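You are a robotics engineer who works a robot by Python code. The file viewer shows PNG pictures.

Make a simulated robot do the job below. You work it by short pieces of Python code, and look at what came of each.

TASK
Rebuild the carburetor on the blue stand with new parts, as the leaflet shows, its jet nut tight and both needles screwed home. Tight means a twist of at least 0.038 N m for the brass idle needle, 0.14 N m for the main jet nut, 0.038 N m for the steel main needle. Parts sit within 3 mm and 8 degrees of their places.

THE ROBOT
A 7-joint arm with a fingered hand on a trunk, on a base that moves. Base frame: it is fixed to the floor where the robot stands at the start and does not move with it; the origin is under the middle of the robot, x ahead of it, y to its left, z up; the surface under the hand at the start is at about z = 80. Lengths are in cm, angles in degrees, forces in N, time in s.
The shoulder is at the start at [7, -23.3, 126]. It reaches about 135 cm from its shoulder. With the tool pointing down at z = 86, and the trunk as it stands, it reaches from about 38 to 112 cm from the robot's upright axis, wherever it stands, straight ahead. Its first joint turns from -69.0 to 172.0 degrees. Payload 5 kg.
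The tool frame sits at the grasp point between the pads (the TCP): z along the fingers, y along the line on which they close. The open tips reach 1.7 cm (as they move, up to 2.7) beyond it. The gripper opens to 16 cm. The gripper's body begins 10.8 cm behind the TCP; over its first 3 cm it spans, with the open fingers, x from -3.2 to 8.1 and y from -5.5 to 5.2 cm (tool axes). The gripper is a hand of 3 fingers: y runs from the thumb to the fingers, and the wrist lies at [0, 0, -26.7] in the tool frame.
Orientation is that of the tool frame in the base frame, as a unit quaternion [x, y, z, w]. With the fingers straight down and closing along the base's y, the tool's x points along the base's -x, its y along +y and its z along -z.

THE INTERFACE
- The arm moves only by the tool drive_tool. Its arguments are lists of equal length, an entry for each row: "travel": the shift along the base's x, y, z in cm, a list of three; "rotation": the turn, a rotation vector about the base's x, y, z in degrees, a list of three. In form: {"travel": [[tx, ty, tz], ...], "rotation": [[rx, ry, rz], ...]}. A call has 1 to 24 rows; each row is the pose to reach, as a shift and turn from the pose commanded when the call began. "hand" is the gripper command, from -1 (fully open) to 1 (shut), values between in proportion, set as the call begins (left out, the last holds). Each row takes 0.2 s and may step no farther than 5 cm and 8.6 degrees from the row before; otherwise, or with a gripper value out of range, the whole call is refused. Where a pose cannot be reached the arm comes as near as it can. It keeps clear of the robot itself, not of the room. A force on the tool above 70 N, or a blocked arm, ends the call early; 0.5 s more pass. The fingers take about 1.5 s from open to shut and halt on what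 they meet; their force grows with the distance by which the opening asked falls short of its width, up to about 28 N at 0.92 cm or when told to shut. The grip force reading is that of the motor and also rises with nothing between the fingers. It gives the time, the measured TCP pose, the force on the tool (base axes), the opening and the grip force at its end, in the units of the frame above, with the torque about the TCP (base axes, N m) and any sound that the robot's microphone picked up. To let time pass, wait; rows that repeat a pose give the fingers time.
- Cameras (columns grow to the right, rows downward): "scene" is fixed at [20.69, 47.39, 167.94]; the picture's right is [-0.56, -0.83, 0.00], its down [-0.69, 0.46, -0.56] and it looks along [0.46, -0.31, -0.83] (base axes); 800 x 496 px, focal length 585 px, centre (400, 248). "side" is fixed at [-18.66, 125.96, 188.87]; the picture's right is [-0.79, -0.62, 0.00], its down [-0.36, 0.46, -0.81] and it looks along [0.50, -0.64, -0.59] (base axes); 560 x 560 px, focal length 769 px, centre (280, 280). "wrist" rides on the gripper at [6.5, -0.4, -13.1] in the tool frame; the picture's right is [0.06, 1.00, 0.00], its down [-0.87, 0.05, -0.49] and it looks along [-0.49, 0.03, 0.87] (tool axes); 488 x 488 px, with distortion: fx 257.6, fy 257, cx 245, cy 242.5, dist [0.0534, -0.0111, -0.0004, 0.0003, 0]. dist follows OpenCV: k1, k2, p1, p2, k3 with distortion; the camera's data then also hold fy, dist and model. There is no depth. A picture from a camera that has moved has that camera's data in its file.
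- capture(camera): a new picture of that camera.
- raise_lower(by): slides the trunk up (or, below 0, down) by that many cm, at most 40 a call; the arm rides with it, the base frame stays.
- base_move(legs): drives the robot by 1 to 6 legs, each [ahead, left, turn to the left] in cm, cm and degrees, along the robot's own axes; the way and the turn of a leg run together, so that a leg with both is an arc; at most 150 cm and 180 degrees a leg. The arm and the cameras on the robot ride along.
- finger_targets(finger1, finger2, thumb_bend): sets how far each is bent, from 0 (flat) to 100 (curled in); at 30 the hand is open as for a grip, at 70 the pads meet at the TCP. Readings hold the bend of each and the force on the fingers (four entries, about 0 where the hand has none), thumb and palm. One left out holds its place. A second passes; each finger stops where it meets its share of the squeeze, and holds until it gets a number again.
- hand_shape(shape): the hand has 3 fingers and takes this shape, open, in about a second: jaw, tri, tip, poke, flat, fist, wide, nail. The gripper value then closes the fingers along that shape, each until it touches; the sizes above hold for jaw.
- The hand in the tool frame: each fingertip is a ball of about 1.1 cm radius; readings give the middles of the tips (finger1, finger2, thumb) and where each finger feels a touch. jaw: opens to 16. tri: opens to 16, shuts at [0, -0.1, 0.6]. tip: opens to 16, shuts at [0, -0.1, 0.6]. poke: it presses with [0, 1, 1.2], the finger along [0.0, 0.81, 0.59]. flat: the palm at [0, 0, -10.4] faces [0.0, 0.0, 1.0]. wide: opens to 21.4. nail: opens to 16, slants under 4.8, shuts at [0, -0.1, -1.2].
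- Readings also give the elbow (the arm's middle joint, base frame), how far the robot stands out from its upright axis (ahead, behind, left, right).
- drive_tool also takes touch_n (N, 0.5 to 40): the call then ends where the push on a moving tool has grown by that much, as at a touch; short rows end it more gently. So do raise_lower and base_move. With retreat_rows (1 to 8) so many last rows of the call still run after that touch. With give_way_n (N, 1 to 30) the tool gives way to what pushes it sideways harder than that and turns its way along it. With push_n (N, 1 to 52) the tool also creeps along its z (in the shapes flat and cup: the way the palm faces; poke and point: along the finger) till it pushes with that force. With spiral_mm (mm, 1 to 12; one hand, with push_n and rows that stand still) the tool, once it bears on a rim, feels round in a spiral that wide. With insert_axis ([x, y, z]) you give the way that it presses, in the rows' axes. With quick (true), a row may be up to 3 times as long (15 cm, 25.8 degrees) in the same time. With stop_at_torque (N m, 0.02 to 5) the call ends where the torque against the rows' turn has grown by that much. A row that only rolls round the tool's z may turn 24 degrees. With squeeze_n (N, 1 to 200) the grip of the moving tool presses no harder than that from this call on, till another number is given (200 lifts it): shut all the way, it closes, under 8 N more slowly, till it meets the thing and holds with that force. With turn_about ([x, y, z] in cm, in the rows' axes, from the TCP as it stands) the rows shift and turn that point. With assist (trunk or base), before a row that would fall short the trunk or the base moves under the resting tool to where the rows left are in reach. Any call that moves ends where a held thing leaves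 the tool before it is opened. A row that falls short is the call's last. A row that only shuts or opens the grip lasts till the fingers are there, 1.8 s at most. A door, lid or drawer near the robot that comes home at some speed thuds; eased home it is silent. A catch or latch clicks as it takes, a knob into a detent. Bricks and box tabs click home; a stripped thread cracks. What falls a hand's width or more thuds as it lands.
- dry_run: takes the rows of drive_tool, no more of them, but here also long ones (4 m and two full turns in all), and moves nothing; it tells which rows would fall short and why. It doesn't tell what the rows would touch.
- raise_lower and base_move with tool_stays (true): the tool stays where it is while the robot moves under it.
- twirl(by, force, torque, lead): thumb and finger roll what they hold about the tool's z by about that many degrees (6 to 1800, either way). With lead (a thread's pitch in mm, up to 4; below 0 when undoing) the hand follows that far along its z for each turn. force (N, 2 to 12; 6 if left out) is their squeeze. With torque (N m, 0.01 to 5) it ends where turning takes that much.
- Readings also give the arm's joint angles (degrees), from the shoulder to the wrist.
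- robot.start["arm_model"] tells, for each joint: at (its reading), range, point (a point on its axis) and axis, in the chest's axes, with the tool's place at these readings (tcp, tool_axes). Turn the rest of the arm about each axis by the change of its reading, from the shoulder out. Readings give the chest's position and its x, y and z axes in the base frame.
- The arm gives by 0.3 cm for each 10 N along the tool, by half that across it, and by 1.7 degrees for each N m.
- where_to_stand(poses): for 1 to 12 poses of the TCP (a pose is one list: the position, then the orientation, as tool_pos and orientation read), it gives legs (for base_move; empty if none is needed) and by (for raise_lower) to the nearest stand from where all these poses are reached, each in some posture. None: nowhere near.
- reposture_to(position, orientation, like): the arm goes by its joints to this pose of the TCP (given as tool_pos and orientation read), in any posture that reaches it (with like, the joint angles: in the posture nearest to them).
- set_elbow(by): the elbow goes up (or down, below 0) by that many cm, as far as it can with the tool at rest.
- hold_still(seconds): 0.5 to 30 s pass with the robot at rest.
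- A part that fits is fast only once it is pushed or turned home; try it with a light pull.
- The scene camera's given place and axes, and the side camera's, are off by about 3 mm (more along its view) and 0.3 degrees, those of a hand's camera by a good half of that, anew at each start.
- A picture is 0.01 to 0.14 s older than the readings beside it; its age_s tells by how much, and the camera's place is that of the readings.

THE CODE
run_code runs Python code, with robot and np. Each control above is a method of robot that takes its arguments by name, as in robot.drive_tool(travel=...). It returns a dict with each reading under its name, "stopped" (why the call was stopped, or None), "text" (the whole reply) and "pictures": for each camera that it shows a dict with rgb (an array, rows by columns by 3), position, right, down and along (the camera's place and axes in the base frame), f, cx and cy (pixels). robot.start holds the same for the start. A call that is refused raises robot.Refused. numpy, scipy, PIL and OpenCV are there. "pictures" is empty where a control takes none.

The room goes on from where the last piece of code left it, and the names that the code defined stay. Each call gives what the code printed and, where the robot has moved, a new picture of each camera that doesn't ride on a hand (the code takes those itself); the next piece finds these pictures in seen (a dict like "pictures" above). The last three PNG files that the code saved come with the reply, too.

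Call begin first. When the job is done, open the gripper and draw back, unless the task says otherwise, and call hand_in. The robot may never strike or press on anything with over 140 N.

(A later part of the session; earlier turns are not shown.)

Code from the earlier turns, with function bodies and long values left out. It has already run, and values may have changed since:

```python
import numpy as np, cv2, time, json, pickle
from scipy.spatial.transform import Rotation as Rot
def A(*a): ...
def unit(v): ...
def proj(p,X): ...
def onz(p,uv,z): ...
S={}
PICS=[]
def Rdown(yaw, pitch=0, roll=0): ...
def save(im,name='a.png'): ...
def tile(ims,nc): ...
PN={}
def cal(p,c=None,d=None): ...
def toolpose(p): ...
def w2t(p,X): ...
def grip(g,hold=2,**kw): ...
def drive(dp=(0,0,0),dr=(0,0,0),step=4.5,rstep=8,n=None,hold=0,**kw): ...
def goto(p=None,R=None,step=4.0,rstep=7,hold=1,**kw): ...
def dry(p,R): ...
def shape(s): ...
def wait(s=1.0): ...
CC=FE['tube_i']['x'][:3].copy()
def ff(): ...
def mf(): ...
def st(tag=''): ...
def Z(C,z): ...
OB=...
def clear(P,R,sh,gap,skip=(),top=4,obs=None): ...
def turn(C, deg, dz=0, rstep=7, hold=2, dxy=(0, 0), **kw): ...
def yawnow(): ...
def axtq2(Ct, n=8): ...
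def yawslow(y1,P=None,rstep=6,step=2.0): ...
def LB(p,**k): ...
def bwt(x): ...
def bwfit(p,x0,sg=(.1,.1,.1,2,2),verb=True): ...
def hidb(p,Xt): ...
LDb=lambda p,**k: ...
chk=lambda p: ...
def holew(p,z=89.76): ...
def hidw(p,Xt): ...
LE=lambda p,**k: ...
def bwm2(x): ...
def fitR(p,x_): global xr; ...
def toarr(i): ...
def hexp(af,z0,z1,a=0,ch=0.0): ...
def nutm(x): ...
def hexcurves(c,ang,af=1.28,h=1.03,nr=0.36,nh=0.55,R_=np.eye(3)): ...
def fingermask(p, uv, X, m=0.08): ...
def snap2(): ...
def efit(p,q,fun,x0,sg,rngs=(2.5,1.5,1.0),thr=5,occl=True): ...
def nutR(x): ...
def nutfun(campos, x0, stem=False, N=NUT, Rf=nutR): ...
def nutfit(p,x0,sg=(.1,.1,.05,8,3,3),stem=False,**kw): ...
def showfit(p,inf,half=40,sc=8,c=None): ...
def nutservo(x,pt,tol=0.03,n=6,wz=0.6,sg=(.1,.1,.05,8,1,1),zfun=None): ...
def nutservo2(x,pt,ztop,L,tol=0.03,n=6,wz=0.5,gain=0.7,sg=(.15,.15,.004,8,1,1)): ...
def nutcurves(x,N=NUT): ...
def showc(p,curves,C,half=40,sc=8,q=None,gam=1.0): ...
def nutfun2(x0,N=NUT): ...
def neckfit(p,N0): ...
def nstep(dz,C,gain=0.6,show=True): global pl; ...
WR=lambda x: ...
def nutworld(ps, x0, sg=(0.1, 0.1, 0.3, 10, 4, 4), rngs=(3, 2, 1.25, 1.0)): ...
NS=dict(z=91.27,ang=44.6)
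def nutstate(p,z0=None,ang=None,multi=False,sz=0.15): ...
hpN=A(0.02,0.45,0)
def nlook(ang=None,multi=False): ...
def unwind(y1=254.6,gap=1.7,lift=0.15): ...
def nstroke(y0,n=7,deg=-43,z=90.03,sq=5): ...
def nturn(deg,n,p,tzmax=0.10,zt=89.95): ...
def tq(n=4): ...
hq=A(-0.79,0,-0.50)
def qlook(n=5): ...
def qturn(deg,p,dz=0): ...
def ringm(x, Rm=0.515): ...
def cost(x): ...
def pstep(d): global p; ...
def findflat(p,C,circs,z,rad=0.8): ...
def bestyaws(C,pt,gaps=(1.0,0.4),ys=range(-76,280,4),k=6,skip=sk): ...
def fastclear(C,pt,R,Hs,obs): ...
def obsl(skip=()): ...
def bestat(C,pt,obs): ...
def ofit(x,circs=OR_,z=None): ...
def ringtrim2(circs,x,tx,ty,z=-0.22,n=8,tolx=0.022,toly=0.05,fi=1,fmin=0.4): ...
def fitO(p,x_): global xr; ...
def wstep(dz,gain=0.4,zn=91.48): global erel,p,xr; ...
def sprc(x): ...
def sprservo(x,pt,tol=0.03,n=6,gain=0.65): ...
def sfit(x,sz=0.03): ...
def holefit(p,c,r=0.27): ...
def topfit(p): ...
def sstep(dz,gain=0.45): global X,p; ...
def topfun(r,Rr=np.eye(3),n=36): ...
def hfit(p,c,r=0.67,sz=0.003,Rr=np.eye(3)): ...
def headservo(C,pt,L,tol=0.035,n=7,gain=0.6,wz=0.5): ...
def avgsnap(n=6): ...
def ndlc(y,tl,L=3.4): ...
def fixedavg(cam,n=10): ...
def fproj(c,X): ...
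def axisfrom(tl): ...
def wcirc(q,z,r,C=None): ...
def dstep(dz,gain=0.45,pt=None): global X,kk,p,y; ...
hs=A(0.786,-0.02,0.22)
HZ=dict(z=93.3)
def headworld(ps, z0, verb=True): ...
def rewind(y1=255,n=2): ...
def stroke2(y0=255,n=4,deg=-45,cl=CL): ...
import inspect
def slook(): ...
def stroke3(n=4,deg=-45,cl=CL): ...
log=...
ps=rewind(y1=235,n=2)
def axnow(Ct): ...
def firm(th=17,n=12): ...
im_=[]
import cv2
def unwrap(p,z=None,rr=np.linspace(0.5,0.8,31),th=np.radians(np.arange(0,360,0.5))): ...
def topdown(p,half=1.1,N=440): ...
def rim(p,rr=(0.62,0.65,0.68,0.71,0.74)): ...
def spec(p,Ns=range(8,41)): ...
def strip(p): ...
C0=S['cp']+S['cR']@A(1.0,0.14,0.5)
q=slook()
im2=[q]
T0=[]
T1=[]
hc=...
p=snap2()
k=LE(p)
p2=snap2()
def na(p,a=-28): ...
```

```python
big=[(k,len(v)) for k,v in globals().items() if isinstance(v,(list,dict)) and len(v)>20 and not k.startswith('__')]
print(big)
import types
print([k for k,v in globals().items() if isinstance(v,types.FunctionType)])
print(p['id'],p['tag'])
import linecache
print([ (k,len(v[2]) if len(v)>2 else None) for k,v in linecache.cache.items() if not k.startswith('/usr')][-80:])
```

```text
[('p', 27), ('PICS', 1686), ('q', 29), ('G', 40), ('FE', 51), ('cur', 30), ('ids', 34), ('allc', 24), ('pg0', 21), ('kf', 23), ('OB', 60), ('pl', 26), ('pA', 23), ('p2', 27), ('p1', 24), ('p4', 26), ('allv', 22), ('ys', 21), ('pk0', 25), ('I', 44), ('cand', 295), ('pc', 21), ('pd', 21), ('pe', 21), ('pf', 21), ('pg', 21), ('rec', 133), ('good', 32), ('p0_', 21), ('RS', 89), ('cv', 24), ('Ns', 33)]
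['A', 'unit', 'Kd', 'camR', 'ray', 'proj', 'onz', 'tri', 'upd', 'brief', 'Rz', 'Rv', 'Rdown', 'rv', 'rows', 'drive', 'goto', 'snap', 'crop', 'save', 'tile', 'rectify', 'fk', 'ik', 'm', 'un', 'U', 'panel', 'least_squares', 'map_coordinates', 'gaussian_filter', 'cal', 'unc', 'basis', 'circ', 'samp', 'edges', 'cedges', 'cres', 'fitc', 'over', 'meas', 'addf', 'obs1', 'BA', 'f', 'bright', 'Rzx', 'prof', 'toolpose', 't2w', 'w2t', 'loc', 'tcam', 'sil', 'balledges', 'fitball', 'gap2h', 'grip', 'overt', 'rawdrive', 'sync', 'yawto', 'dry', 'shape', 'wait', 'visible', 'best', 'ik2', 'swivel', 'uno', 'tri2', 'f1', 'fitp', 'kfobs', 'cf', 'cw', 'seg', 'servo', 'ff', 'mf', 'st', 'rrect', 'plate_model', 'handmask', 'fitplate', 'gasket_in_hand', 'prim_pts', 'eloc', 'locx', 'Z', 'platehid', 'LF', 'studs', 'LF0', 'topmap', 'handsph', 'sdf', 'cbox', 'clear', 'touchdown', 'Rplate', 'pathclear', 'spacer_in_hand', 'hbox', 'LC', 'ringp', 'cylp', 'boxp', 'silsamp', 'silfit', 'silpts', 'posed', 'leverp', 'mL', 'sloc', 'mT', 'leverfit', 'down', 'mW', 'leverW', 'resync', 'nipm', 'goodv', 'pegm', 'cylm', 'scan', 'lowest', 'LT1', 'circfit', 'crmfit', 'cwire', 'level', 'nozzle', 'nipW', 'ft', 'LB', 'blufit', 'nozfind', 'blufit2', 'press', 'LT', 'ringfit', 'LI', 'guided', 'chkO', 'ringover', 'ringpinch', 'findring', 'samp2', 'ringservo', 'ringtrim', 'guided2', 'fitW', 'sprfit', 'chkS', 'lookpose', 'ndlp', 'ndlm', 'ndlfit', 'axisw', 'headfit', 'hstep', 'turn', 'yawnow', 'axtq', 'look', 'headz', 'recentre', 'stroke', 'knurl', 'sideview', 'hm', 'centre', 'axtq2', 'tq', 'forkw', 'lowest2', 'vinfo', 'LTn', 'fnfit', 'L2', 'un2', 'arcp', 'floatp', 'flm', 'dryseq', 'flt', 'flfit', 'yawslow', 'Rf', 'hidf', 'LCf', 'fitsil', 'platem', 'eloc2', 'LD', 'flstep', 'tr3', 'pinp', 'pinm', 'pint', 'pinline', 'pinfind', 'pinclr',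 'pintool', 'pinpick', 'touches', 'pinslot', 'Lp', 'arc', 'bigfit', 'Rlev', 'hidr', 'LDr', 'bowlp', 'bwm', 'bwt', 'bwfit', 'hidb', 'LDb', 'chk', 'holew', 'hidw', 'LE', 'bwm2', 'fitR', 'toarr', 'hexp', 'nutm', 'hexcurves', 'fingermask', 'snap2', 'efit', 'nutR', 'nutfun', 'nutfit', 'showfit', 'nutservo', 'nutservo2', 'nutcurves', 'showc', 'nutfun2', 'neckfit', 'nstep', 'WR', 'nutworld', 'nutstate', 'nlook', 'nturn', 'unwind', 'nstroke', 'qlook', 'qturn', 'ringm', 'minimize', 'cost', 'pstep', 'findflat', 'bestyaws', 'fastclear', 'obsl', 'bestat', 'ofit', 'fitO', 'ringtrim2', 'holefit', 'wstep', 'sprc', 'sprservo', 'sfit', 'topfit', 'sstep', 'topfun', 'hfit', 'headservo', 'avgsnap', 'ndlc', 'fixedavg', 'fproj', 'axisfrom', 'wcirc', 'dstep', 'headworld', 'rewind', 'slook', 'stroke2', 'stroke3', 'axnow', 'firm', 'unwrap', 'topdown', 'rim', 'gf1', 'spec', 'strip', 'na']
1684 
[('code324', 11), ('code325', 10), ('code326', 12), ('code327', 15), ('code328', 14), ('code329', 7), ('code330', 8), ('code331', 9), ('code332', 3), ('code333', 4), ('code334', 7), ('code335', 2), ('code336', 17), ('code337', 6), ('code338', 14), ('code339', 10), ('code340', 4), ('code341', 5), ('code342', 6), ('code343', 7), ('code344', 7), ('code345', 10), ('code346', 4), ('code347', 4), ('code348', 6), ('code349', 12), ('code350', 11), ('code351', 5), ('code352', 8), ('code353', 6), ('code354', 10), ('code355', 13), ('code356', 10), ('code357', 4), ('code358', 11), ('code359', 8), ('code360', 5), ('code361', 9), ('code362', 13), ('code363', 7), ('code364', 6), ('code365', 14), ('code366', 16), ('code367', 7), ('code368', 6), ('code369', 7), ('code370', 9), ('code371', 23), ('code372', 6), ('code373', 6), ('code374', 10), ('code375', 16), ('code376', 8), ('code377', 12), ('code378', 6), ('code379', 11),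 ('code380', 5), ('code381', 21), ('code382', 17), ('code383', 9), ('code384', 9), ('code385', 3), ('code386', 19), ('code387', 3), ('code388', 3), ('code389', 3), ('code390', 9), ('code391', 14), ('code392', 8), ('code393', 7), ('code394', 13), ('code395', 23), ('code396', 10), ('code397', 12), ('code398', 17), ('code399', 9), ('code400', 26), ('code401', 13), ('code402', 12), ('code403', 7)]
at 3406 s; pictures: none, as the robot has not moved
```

```python
ks=[k for k in linecache.cache if k.startswith('code') and len(linecache.cache[k])>2]
hit=[k for k in ks if any(w in ''.join(linecache.cache[k][2]) for w in('nstroke','nturn','qturn','nutworld'))]
print(hit)
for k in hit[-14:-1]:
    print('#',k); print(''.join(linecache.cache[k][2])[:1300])
```

```text
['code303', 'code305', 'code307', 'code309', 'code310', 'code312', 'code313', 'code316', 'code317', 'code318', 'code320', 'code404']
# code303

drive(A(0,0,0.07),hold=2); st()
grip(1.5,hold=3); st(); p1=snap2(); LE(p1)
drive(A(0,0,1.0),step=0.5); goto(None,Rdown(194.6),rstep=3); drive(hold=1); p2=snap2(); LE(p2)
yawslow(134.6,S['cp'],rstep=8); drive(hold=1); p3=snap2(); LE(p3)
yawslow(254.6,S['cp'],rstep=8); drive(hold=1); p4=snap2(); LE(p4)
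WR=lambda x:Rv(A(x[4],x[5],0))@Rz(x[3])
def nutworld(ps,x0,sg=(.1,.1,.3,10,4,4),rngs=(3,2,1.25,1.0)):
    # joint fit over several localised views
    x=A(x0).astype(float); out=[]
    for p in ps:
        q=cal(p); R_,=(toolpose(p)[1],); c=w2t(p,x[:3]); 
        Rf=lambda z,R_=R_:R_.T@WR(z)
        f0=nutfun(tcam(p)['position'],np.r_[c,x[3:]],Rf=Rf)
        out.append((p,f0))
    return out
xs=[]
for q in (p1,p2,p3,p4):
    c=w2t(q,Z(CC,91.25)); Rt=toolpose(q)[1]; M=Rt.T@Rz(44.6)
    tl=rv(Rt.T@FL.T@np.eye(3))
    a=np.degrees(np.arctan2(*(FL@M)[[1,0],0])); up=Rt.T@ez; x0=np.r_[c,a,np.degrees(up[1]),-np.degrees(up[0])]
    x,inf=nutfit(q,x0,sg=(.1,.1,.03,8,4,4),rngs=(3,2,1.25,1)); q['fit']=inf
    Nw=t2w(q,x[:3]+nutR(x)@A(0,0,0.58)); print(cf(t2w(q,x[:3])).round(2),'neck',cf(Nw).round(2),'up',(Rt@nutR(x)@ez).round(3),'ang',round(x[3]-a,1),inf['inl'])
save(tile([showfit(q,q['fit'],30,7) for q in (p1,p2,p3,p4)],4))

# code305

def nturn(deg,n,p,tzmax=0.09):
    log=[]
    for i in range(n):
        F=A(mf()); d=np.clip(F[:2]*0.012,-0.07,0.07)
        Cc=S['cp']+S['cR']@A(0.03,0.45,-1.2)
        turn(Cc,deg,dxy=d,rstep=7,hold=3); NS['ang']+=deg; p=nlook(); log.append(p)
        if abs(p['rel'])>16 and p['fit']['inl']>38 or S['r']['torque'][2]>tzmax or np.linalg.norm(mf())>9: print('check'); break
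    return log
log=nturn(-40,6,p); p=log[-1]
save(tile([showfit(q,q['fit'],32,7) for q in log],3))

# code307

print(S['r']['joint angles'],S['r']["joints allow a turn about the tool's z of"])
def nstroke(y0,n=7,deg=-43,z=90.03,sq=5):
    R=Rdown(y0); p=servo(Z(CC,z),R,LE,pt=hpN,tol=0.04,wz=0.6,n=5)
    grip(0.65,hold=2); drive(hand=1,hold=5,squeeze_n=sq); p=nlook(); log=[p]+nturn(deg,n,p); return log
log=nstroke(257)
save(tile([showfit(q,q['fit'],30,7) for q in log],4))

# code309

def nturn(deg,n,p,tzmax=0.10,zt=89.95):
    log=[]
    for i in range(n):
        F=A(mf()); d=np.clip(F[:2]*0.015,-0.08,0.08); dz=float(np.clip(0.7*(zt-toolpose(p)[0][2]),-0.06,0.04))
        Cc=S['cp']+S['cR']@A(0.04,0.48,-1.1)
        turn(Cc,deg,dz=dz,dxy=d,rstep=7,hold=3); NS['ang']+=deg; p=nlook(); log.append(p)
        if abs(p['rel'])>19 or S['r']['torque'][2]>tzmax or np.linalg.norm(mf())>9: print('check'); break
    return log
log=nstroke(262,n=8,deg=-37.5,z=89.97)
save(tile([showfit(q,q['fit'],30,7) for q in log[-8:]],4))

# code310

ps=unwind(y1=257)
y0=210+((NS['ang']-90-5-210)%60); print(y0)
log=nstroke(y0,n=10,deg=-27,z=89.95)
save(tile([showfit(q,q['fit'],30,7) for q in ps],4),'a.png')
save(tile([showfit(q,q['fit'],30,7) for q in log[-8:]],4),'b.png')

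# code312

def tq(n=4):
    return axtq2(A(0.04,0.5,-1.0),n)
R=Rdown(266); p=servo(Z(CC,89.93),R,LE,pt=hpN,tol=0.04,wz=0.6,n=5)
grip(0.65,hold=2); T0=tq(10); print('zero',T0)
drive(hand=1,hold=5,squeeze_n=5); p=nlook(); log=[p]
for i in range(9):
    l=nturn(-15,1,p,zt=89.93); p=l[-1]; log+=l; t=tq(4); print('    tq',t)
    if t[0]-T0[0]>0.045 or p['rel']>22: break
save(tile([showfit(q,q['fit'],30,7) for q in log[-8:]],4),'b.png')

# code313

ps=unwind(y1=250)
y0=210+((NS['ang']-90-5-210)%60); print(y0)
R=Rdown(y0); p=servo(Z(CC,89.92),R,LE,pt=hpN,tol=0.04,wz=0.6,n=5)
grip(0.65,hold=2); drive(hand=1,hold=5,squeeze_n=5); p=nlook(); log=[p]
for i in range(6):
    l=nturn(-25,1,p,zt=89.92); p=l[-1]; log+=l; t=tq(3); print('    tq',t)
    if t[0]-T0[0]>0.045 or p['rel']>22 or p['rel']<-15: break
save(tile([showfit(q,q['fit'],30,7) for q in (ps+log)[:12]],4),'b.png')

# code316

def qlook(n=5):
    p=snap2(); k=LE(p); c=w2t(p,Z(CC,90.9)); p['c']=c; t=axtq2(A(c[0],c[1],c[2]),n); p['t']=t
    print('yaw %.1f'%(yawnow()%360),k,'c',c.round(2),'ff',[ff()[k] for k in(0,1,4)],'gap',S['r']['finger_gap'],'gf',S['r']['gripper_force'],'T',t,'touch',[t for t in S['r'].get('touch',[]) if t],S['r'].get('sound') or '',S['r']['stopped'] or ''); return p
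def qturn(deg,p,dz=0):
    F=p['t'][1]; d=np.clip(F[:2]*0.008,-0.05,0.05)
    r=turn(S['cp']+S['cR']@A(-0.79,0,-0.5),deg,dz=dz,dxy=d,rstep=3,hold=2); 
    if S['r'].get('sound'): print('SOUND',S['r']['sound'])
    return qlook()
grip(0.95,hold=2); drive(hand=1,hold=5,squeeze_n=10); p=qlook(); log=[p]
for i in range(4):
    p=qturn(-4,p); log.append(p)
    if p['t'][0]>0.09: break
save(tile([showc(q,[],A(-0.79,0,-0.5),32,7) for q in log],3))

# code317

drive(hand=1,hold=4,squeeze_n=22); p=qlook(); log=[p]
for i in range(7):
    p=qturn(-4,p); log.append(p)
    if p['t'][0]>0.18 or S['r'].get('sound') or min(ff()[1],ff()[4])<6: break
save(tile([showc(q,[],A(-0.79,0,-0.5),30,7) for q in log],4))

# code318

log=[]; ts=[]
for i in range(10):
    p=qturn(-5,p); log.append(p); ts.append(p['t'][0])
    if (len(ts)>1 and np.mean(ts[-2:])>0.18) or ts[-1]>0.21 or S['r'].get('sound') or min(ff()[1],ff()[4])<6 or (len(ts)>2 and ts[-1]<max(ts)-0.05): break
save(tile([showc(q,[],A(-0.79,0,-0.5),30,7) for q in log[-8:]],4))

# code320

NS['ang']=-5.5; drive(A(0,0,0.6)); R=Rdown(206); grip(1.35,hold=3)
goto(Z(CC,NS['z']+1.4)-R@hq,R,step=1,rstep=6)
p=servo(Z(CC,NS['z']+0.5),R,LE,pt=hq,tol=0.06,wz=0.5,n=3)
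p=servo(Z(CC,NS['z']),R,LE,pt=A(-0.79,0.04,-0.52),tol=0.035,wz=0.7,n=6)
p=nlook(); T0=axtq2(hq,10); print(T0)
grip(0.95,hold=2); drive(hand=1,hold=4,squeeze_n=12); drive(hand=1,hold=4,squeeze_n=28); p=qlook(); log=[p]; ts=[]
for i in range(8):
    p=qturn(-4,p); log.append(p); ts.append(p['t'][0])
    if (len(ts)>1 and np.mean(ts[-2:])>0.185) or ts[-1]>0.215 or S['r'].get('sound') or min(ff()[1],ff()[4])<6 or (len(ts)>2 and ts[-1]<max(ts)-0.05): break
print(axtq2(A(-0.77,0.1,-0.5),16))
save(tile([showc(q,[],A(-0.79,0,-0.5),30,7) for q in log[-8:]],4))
at 3406 s; pictures: none, as the robot has not moved
```

```python
def nuttop(p,half=1.25,N=260,z=90.88):
    q=cal(p); g=np.linspace(half,-half,N)
    X=Z(CC,z)+np.stack(np.broadcast_arrays(g[:,None],g[None,:],0*g[:,None]),-1).reshape(-1,3)
    u=proj(q,X).reshape(N,N,2).astype(np.float32)
    im=np.ascontiguousarray(cv2.remap(p['rgb'],u[...,0],u[...,1],cv2.INTER_CUBIC))
    for a in range(-22,338,60):
        d=A(np.cos(np.radians(a+AOFF)),np.sin(np.radians(a+AOFF))); P=lambda r:(int((half-r*d[1])/(2*half)*N),int((half-r*d[0])/(2*half)*N))
        cv2.line(im,P(0.95),P(1.2),(0,0,255),1)
    cv2.putText(im,str(p['id']),(3,14),0,0.5,(255,0,0),1)
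    return im
AOFF=0
PL=PICS if isinstance(PICS,list) else list(PICS.values())
sel=[]
for q in PL[1300:]:
    if q.get('cam')!='wrist' or 'd' not in q: continue
    c=w2t(q,Z(CC,90.9)); 
    if np.hypot(c[0],c[1])<3 and -2<c[2]<8: sel.append(q)
print(len(sel),[q['id'] for q in sel])
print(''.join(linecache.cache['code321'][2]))
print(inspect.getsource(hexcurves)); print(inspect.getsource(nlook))
```

```text
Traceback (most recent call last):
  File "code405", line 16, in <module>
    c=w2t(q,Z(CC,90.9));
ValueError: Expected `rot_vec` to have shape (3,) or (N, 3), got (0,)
at 3406 s; pictures: none, as the robot has not moved
```

```python
sel=[]
for q in PL[1300:]:
    if q.get('cam')!='wrist' or 'd' not in q: continue
    try: c=w2t(q,Z(CC,90.9))
    except Exception: continue
    if np.hypot(c[0],c[1])<3 and -2<c[2]<8: sel.append(q)
print(len(sel),[(q['id'],int(np.degrees(np.arctan2(*(-toolpose(q)[1][[1,0],0])))%360)) for q in sel][:330])
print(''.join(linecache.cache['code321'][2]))
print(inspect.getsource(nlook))
```

```text
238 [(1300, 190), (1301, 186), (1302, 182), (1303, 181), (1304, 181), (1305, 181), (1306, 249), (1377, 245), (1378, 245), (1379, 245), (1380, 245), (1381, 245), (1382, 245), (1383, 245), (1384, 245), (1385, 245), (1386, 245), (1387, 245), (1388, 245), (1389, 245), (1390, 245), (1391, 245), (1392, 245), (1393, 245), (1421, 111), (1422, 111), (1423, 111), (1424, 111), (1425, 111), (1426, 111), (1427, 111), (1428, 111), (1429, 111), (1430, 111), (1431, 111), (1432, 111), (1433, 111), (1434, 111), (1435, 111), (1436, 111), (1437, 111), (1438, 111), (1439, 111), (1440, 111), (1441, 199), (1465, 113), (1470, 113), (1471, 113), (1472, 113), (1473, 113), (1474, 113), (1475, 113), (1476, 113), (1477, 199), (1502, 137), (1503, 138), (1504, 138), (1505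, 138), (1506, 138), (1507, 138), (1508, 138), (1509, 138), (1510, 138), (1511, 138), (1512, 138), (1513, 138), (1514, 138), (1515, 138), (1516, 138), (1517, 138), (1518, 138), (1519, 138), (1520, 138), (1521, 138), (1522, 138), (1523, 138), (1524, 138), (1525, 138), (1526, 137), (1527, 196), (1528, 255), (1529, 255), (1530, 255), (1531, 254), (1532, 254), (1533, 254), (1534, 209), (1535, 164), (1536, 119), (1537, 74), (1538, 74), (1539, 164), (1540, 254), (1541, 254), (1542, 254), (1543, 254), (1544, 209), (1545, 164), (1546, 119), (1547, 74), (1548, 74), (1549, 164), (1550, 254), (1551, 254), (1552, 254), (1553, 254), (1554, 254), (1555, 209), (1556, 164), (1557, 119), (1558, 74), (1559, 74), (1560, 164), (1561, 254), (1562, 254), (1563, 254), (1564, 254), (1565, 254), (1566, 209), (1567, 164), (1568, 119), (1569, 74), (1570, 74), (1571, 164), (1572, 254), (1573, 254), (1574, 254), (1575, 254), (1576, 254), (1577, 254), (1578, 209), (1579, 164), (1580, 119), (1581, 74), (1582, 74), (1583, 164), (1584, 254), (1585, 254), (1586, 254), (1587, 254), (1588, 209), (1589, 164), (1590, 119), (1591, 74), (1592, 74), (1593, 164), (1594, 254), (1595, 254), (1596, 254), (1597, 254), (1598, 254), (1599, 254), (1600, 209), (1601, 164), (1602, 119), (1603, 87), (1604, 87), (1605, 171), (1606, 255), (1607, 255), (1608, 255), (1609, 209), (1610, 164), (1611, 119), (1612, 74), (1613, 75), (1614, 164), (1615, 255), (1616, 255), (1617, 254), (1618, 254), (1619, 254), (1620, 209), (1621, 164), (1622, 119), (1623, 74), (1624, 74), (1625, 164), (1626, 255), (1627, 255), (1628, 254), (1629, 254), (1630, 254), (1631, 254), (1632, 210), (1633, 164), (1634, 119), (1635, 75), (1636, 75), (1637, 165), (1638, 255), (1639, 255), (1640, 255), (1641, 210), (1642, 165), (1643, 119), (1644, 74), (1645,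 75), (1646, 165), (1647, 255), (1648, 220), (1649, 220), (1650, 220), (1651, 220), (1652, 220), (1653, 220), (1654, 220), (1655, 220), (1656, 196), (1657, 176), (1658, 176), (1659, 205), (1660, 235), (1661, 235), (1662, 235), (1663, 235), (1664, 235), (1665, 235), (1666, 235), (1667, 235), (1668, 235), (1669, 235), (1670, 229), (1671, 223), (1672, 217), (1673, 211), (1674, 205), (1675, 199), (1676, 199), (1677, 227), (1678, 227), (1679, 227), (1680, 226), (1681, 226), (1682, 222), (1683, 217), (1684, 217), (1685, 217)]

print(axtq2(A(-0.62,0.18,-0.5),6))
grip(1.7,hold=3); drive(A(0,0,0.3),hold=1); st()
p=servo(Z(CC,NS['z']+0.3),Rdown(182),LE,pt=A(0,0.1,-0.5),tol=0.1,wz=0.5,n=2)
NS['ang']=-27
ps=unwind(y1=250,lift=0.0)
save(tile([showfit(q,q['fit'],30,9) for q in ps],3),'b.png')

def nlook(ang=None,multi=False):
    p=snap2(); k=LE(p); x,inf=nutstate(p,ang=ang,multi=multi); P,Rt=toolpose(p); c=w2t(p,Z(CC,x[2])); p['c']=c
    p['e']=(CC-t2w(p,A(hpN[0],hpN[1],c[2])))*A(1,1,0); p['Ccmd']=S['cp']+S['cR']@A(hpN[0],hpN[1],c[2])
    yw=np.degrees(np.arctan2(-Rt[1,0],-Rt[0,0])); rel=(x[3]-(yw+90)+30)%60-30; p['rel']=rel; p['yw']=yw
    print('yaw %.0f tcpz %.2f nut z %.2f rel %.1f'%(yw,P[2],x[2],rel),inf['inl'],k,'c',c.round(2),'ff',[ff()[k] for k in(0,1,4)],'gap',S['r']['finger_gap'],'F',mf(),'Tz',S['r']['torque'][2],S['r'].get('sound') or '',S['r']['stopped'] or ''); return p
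at 3406 s; pictures: none, as the robot has not moved
```

```python
byid={q['id']:q for q in sel}
idl=[1303,1305,1306,1377,1393,1441,1477,1502,1527,1539,1550,1583,1605,1614,1625,1637,1646,1648,1653,1655,1656,1658,1659,1660,1677,1680,1684,1685]
save(tile([nuttop(byid[i],N=230) for i in idl],7),'b.png')
```

```text
at 3406 s; pictures: b.png
```

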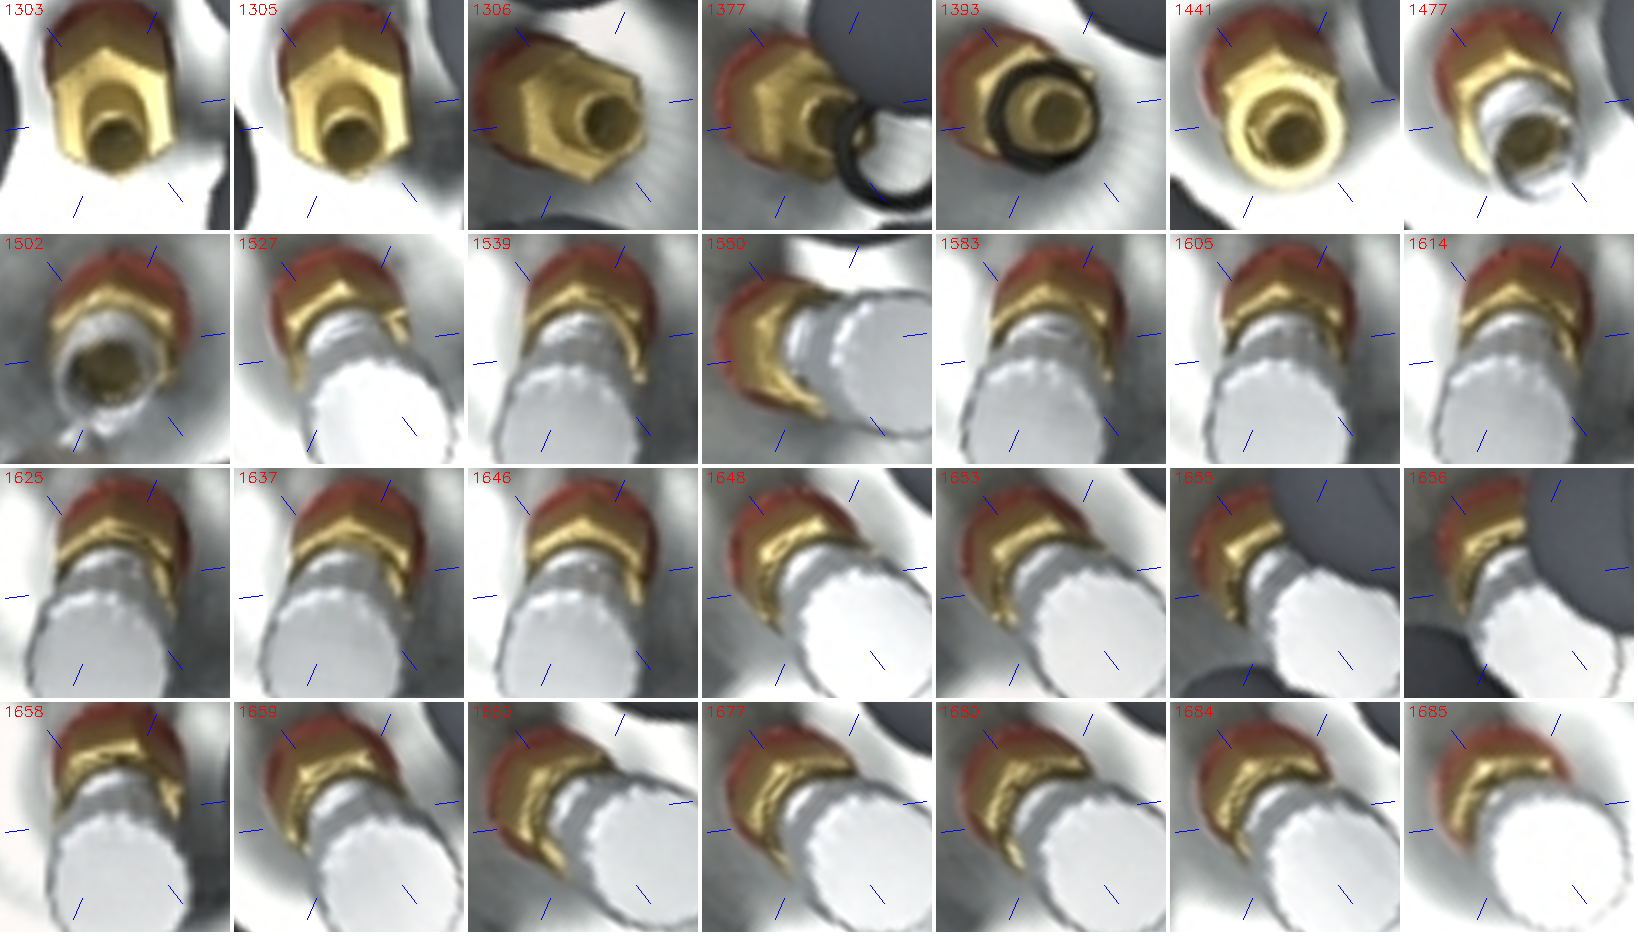

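```python
import datetime; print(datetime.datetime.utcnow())
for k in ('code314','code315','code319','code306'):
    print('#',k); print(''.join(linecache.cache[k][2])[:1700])
print(hq,hpN)
for i in (1290,1296,1300,1302):
    q=PL[i]; print(i,q['shape'],q['tips'],toolpose(q)[0].round(2) if 'd' in q else None)
save(tile([cv2.resize(np.ascontiguousarray(PN[i]),(520,int(520*PN[i].shape[0]/PN[i].shape[1]))) for i in (12,13,14,15,16,17)],3),'a.png')
save(tile([showc(PL[i],[],A(-0.79,0,-0.5),40,5) for i in (1285,1290,1294,1296,1298,1300,1302,1303)],4),'b.png')
```

```text
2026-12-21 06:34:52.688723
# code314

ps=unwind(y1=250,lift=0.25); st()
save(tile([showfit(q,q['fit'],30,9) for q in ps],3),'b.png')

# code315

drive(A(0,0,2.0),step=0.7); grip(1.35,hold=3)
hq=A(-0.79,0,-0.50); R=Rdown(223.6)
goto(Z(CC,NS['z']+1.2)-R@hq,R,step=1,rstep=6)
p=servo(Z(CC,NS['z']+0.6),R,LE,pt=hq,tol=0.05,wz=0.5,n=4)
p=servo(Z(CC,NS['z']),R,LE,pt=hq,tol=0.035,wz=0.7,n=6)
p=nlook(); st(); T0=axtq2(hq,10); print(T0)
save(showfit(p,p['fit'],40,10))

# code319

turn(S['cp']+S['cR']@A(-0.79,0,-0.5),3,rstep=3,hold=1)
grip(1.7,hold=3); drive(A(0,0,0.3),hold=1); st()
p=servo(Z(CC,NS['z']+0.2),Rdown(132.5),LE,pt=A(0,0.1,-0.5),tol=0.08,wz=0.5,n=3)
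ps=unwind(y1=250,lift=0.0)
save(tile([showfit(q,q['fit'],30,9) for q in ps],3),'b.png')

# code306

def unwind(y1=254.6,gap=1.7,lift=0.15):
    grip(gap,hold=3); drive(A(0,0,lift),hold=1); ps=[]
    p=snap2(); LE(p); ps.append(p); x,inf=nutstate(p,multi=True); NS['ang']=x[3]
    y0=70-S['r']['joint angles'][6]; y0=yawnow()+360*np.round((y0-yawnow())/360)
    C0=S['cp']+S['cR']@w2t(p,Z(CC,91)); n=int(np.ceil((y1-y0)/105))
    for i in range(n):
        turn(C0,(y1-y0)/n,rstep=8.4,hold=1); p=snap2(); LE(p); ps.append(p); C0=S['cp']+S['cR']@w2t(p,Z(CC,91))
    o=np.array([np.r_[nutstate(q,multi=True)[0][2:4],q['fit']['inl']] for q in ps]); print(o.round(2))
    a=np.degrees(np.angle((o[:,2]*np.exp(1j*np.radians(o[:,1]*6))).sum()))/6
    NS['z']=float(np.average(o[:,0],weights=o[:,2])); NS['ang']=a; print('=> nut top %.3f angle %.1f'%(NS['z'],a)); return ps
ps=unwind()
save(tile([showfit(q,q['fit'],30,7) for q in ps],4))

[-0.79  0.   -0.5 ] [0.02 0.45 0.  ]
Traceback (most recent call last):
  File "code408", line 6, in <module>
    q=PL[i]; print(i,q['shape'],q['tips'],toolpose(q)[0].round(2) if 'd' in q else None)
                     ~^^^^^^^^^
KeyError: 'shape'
at 3406 s; pictures: none, as the robot has not moved
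```

```python
BY={q['id']:q for q in PL if 'id' in q}
ok=[i for i in range(1270,1304) if i in BY and 'shape' in BY[i]]
for i in ok[-14:]:
    q=BY[i]; print(i,q['shape'],np.round(q['tips'],2).tolist(),w2t(q,Z(CC,90.9)).round(2))
def rs(im,w=520): 
    im=np.ascontiguousarray(im); return cv2.resize(im,(w,int(w*im.shape[0]/im.shape[1])),interpolation=cv2.INTER_CUBIC)
save(tile([rs(PN[i]) for i in (12,13,14,15,16,17)],3),'a.png')
save(tile([showc(BY[i],[],A(-0.79,0,-0.5),40,5) for i in ok[-12:]],4),'b.png')
```

```text
1276 nail [[1.48, 0.1, -1.73], [-1.54, 1.39, -0.97], [0.01, -1.34, -1.1]] [-0.75  0.08 -0.38]
1277 nail [[1.48, 0.1, -1.73], [-1.54, 1.39, -0.97], [-0.06, -1.37, -1.08]] [-0.73  0.07 -0.38]
1278 nail [[1.48, 0.1, -1.73], [-1.56, 1.53, -1.03], [-0.06, -1.37, -1.08]] [-0.78  0.08 -0.37]
1281 nail [[1.54, 1.92, -1.19], [-1.53, 1.93, -1.09], [0.0, -2.12, -1.26]] [ 0.02  0.05 -0.36]
1282 nail [[1.54, 1.92, -1.19], [-1.53, 1.93, -1.09], [0.0, -2.12, -1.26]] [ 0.    0.02 -0.5 ]
1283 nail [[1.54, 1.92, -1.19], [-1.53, 1.93, -1.09], [0.0, -2.12, -1.26]] [ 0.07  0.04 -0.37]
1295 nail [[1.49, 1.7, -1.08], [-1.52, 1.74, -1.26], [-0.05, -1.93, -1.3]] [-0.81  0.03 -0.52]
1296 nail [[1.5, 0.0, -1.64], [-1.46, 1.31, -1.0], [-0.03, -1.31, -1.17]] [-0.65  0.14 -0.41]
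1297 nail [[1.5, 0.0, -1.64], [-1.55, 1.5, -0.97], [-0.03, -1.31, -1.17]] [-0.62  0.18 -0.41]
1298 nail [[1.5, 0.0, -1.64], [-1.55, 1.5, -0.97], [0.04, -1.24, -1.21]] [-0.62  0.18 -0.42]
1299 nail [[1.5, 0.0, -1.64], [-1.55, 1.5, -0.97], [-0.03, -1.32, -1.17]] [-0.63  0.18 -0.44]
1300 nail [[1.5, 0.0, -1.64], [-1.55, 1.5, -0.97], [0.04, -1.28, -1.22]] [-0.61  0.18 -0.44]
1301 nail [[1.5, 0.0, -1.64], [-1.55, 1.5, -0.97], [0.04, -1.28, -1.22]] [-0.62  0.17 -0.43]
1302 nail [[1.5, 0.0, -1.64], [-1.55, 1.5, -0.97], [0.04, -1.28, -1.22]] [-0.62  0.18 -0.42]
at 3406 s; pictures: a.png, b.png
```

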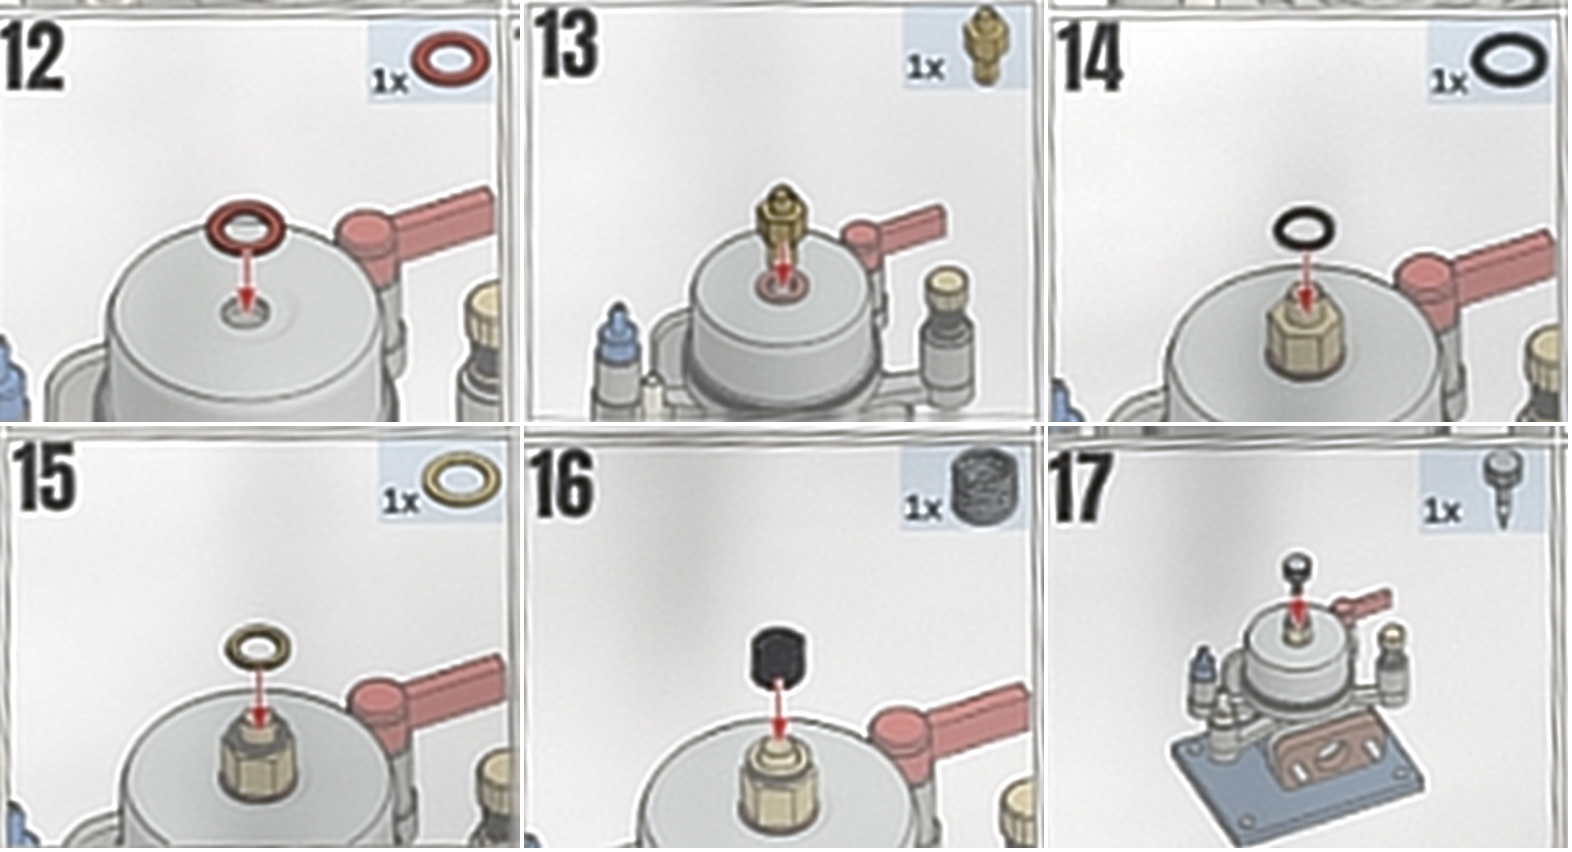

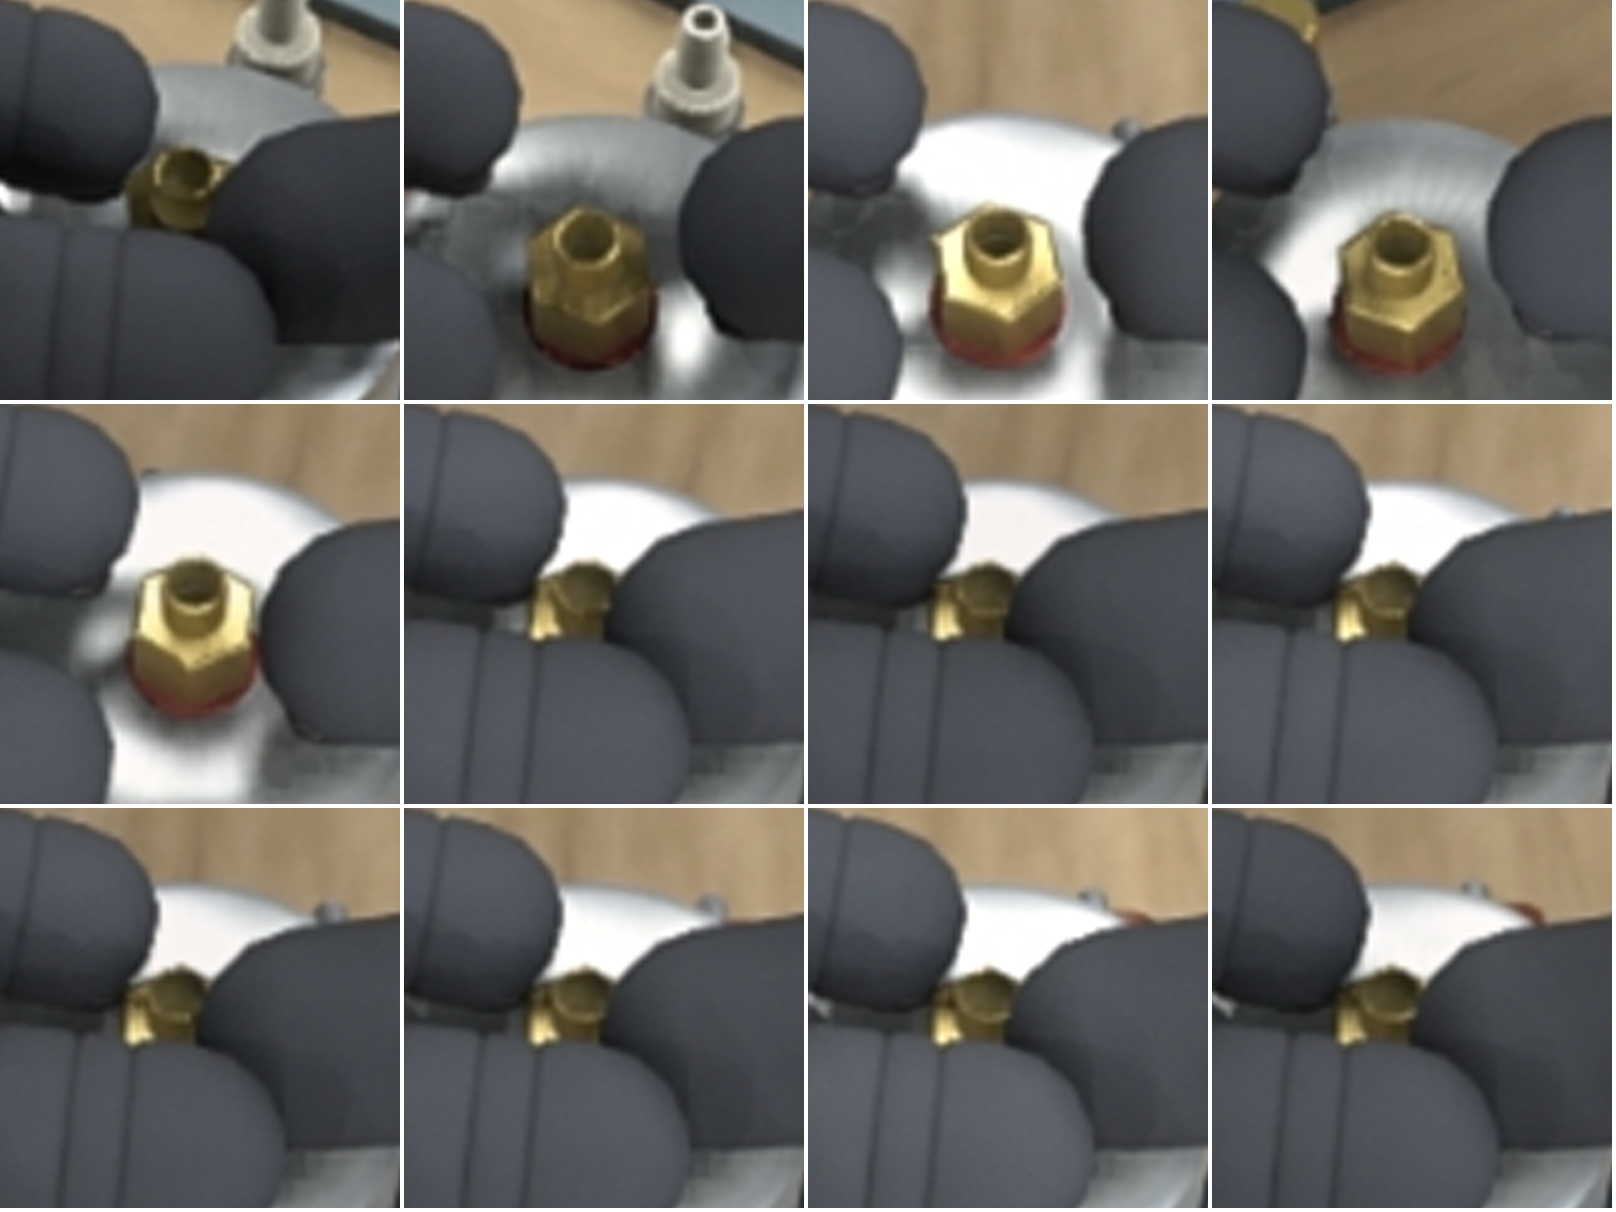

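```python
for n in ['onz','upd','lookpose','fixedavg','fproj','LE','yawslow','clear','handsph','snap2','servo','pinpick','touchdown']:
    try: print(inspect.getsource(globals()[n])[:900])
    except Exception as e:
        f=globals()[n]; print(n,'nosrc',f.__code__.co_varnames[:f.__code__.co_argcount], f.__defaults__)
sc=seen['scene']
for u in ((192,314),(265,262),(207,262),(252,295)): 
    try: print(u,onz(sc,u,80.5))
    except Exception as e: print(e)
save(cv2.resize(sc['rgb'][230:350,160:300],None,fx=8,fy=8,interpolation=cv2.INTER_CUBIC),'a.png')
```

```text
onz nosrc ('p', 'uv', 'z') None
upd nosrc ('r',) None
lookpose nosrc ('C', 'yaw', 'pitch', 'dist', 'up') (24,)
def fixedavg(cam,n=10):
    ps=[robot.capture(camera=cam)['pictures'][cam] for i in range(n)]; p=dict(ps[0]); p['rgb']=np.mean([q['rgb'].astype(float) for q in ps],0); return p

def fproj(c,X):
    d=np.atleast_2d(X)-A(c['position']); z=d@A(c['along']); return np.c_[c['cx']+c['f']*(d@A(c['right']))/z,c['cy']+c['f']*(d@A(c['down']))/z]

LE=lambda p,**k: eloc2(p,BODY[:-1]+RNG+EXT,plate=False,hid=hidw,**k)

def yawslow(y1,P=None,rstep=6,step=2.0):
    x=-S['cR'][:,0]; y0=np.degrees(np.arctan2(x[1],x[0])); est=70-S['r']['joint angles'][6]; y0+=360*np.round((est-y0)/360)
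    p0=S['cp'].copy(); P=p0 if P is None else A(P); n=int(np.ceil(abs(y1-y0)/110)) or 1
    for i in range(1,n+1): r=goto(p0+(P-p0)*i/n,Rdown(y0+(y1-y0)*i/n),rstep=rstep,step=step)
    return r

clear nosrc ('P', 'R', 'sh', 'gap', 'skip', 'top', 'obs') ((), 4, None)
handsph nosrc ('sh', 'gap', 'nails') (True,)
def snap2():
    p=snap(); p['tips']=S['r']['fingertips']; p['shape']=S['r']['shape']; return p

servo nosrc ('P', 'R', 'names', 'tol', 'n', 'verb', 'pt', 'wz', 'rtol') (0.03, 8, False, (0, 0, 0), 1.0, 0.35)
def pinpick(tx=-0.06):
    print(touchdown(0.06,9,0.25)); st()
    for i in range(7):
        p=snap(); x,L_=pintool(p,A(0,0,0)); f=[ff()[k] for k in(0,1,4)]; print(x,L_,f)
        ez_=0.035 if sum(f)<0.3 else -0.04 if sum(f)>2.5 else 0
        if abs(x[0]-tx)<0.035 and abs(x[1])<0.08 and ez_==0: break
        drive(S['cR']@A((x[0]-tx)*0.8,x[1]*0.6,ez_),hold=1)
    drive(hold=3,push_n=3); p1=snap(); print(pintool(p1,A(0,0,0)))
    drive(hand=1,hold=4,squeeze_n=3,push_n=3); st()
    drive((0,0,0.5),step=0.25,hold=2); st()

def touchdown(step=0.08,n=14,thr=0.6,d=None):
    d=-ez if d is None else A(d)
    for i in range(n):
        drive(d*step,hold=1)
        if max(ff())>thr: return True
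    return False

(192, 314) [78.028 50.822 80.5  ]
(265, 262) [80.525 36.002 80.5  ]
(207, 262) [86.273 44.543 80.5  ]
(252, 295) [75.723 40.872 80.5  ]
at 3406 s; pictures: a.png
```

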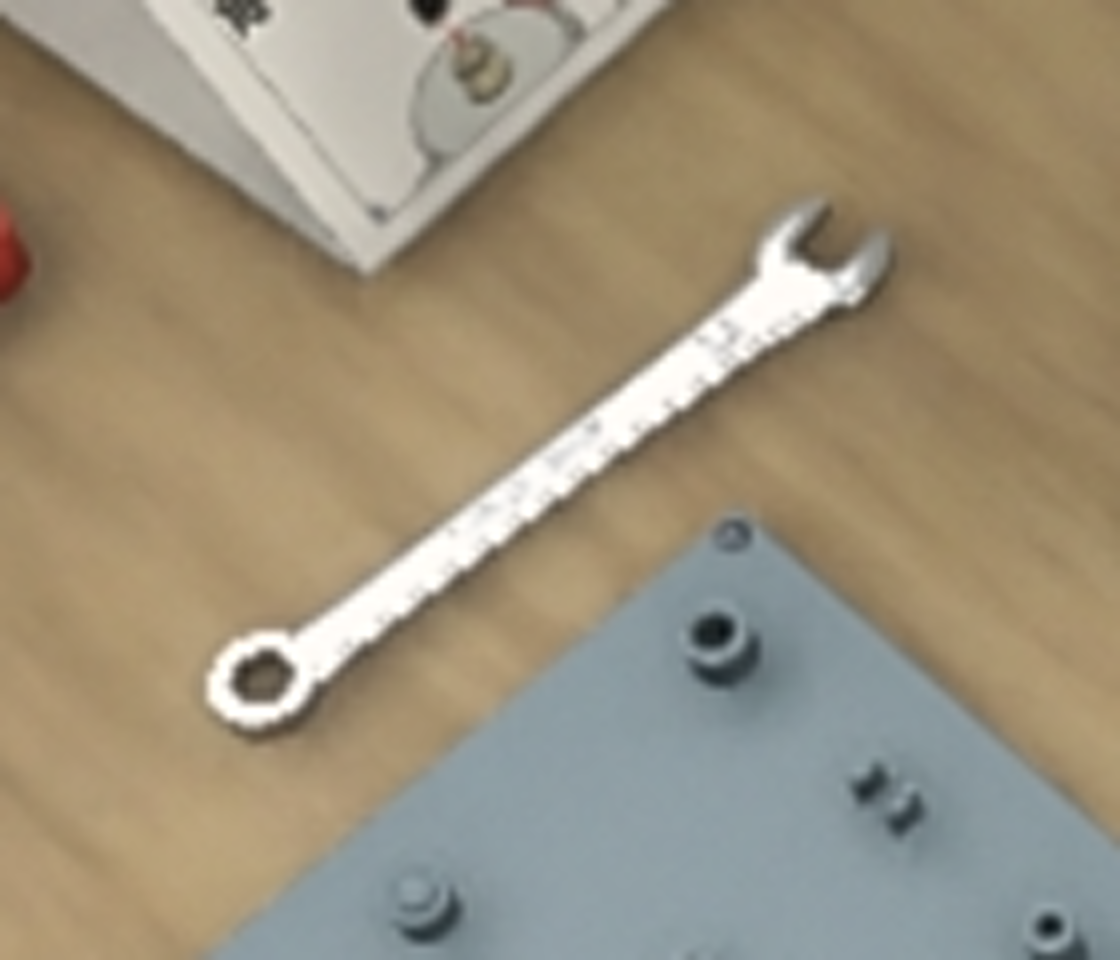

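```python
print([ (o if isinstance(o,str) else (o[0] if isinstance(o,(tuple,list)) else o)) for o in OB][:70])
W0=A(79.3,43.4,80.3)
for z in (99,92,86,81.0):
    print(z,clear(Z(W0,z),Rdown(99.6),'nail',2.6,top=3), clear(Z(W0,z),Rdown(99.6),'nail',16,top=2))
for y in (217,180,140,100): print(y,clear(A(70,32,102),Rdown(y),'nail',16,top=1))
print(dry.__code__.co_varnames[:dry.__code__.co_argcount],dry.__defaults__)
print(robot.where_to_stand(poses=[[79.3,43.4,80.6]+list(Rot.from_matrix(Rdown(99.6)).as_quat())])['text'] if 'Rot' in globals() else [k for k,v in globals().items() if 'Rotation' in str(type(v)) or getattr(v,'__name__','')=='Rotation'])
```

```text
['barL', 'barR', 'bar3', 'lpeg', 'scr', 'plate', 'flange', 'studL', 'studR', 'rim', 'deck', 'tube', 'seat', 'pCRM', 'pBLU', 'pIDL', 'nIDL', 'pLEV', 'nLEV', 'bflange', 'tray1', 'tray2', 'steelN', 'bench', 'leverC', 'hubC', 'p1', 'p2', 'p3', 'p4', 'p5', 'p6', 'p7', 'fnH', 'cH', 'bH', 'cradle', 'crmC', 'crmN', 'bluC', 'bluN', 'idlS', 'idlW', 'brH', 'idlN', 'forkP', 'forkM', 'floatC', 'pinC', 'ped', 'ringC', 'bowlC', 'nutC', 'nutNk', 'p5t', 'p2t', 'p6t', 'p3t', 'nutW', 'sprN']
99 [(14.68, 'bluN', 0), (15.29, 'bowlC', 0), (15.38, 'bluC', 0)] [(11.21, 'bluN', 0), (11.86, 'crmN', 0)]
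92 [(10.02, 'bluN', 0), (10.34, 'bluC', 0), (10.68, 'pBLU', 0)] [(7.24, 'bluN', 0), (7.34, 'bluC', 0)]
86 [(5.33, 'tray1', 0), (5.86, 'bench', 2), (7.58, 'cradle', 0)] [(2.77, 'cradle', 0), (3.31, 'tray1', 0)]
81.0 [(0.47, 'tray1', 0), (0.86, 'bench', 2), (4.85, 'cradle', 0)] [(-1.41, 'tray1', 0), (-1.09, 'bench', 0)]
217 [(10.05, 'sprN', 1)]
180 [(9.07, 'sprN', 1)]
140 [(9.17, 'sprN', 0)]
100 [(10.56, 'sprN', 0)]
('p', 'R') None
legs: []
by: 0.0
at 3406 s; pictures: scene, side
```

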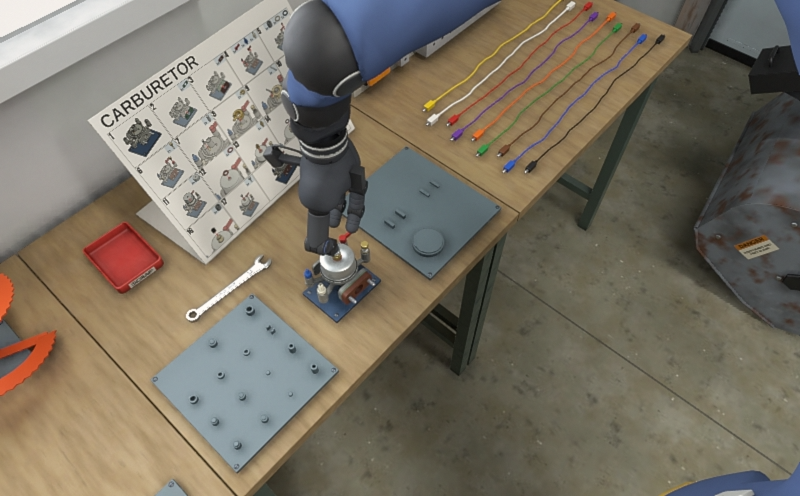

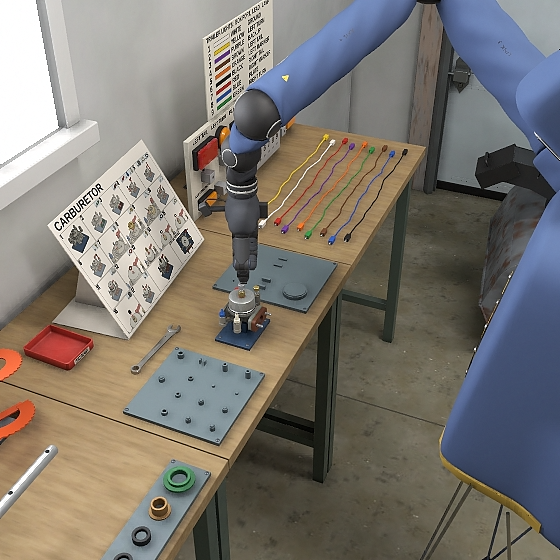

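```python
def tri_f(us):
    Am=np.zeros((3,3));bm=np.zeros(3)
    for c,u in us:
        d=unit(A(c['along'])+A(c['right'])*(u[0]-c['cx'])/c['f']+A(c['down'])*(u[1]-c['cy'])/c['f']); M=np.eye(3)-np.outer(d,d); Am+=M; bm+=M@A(c['position'])
    return np.linalg.solve(Am,bm)
sc,sd=seen['scene'],seen['side']
for a,b in (((206,264),(131,337)),((88,122),(46,223)),((192,314),(136,370)),((265,262),(175,328))): print(tri_f([(sc,a),(sd,b)]).round(2))
print(onz(sd,(204,238),80.5))
goto(A(68.5,29,102),None,step=3)
shape('nail'); grip(2.6,hold=3,squeeze_n=8)
yawslow(99.6,A(72,38,102),rstep=7)
goto(A(78.5,43.4,98),Rdown(99.6),step=3); drive(hold=1); st()
p=snap2(); save(np.ascontiguousarray(cv2.resize(p['rgb'],None,fx=2,fy=2,interpolation=cv2.INTER_CUBIC)[::-1,::-1]),'a.png')
```

```text
[85.97 44.89 80.68]
[100.87  50.13 106.18]
[78.46 50.83 79.7 ]
[81.37 35.94 79.66]
[100.86    5.511  80.5  ]
 z 98.06 gap 2.61 gf 0.0 ff [0.0, 0.0, 0.0, 0.0, 0.0, 0.0] F [0.23, -0.25, -0.07] T [0.01, 0.01, 0.06] tips [[1.49, 2.43, -1.09], [-1.5, 2.34, -1.21], [0.03, -2.47, -1.37]]
at 3418 s; pictures: scene, side, a.png
```

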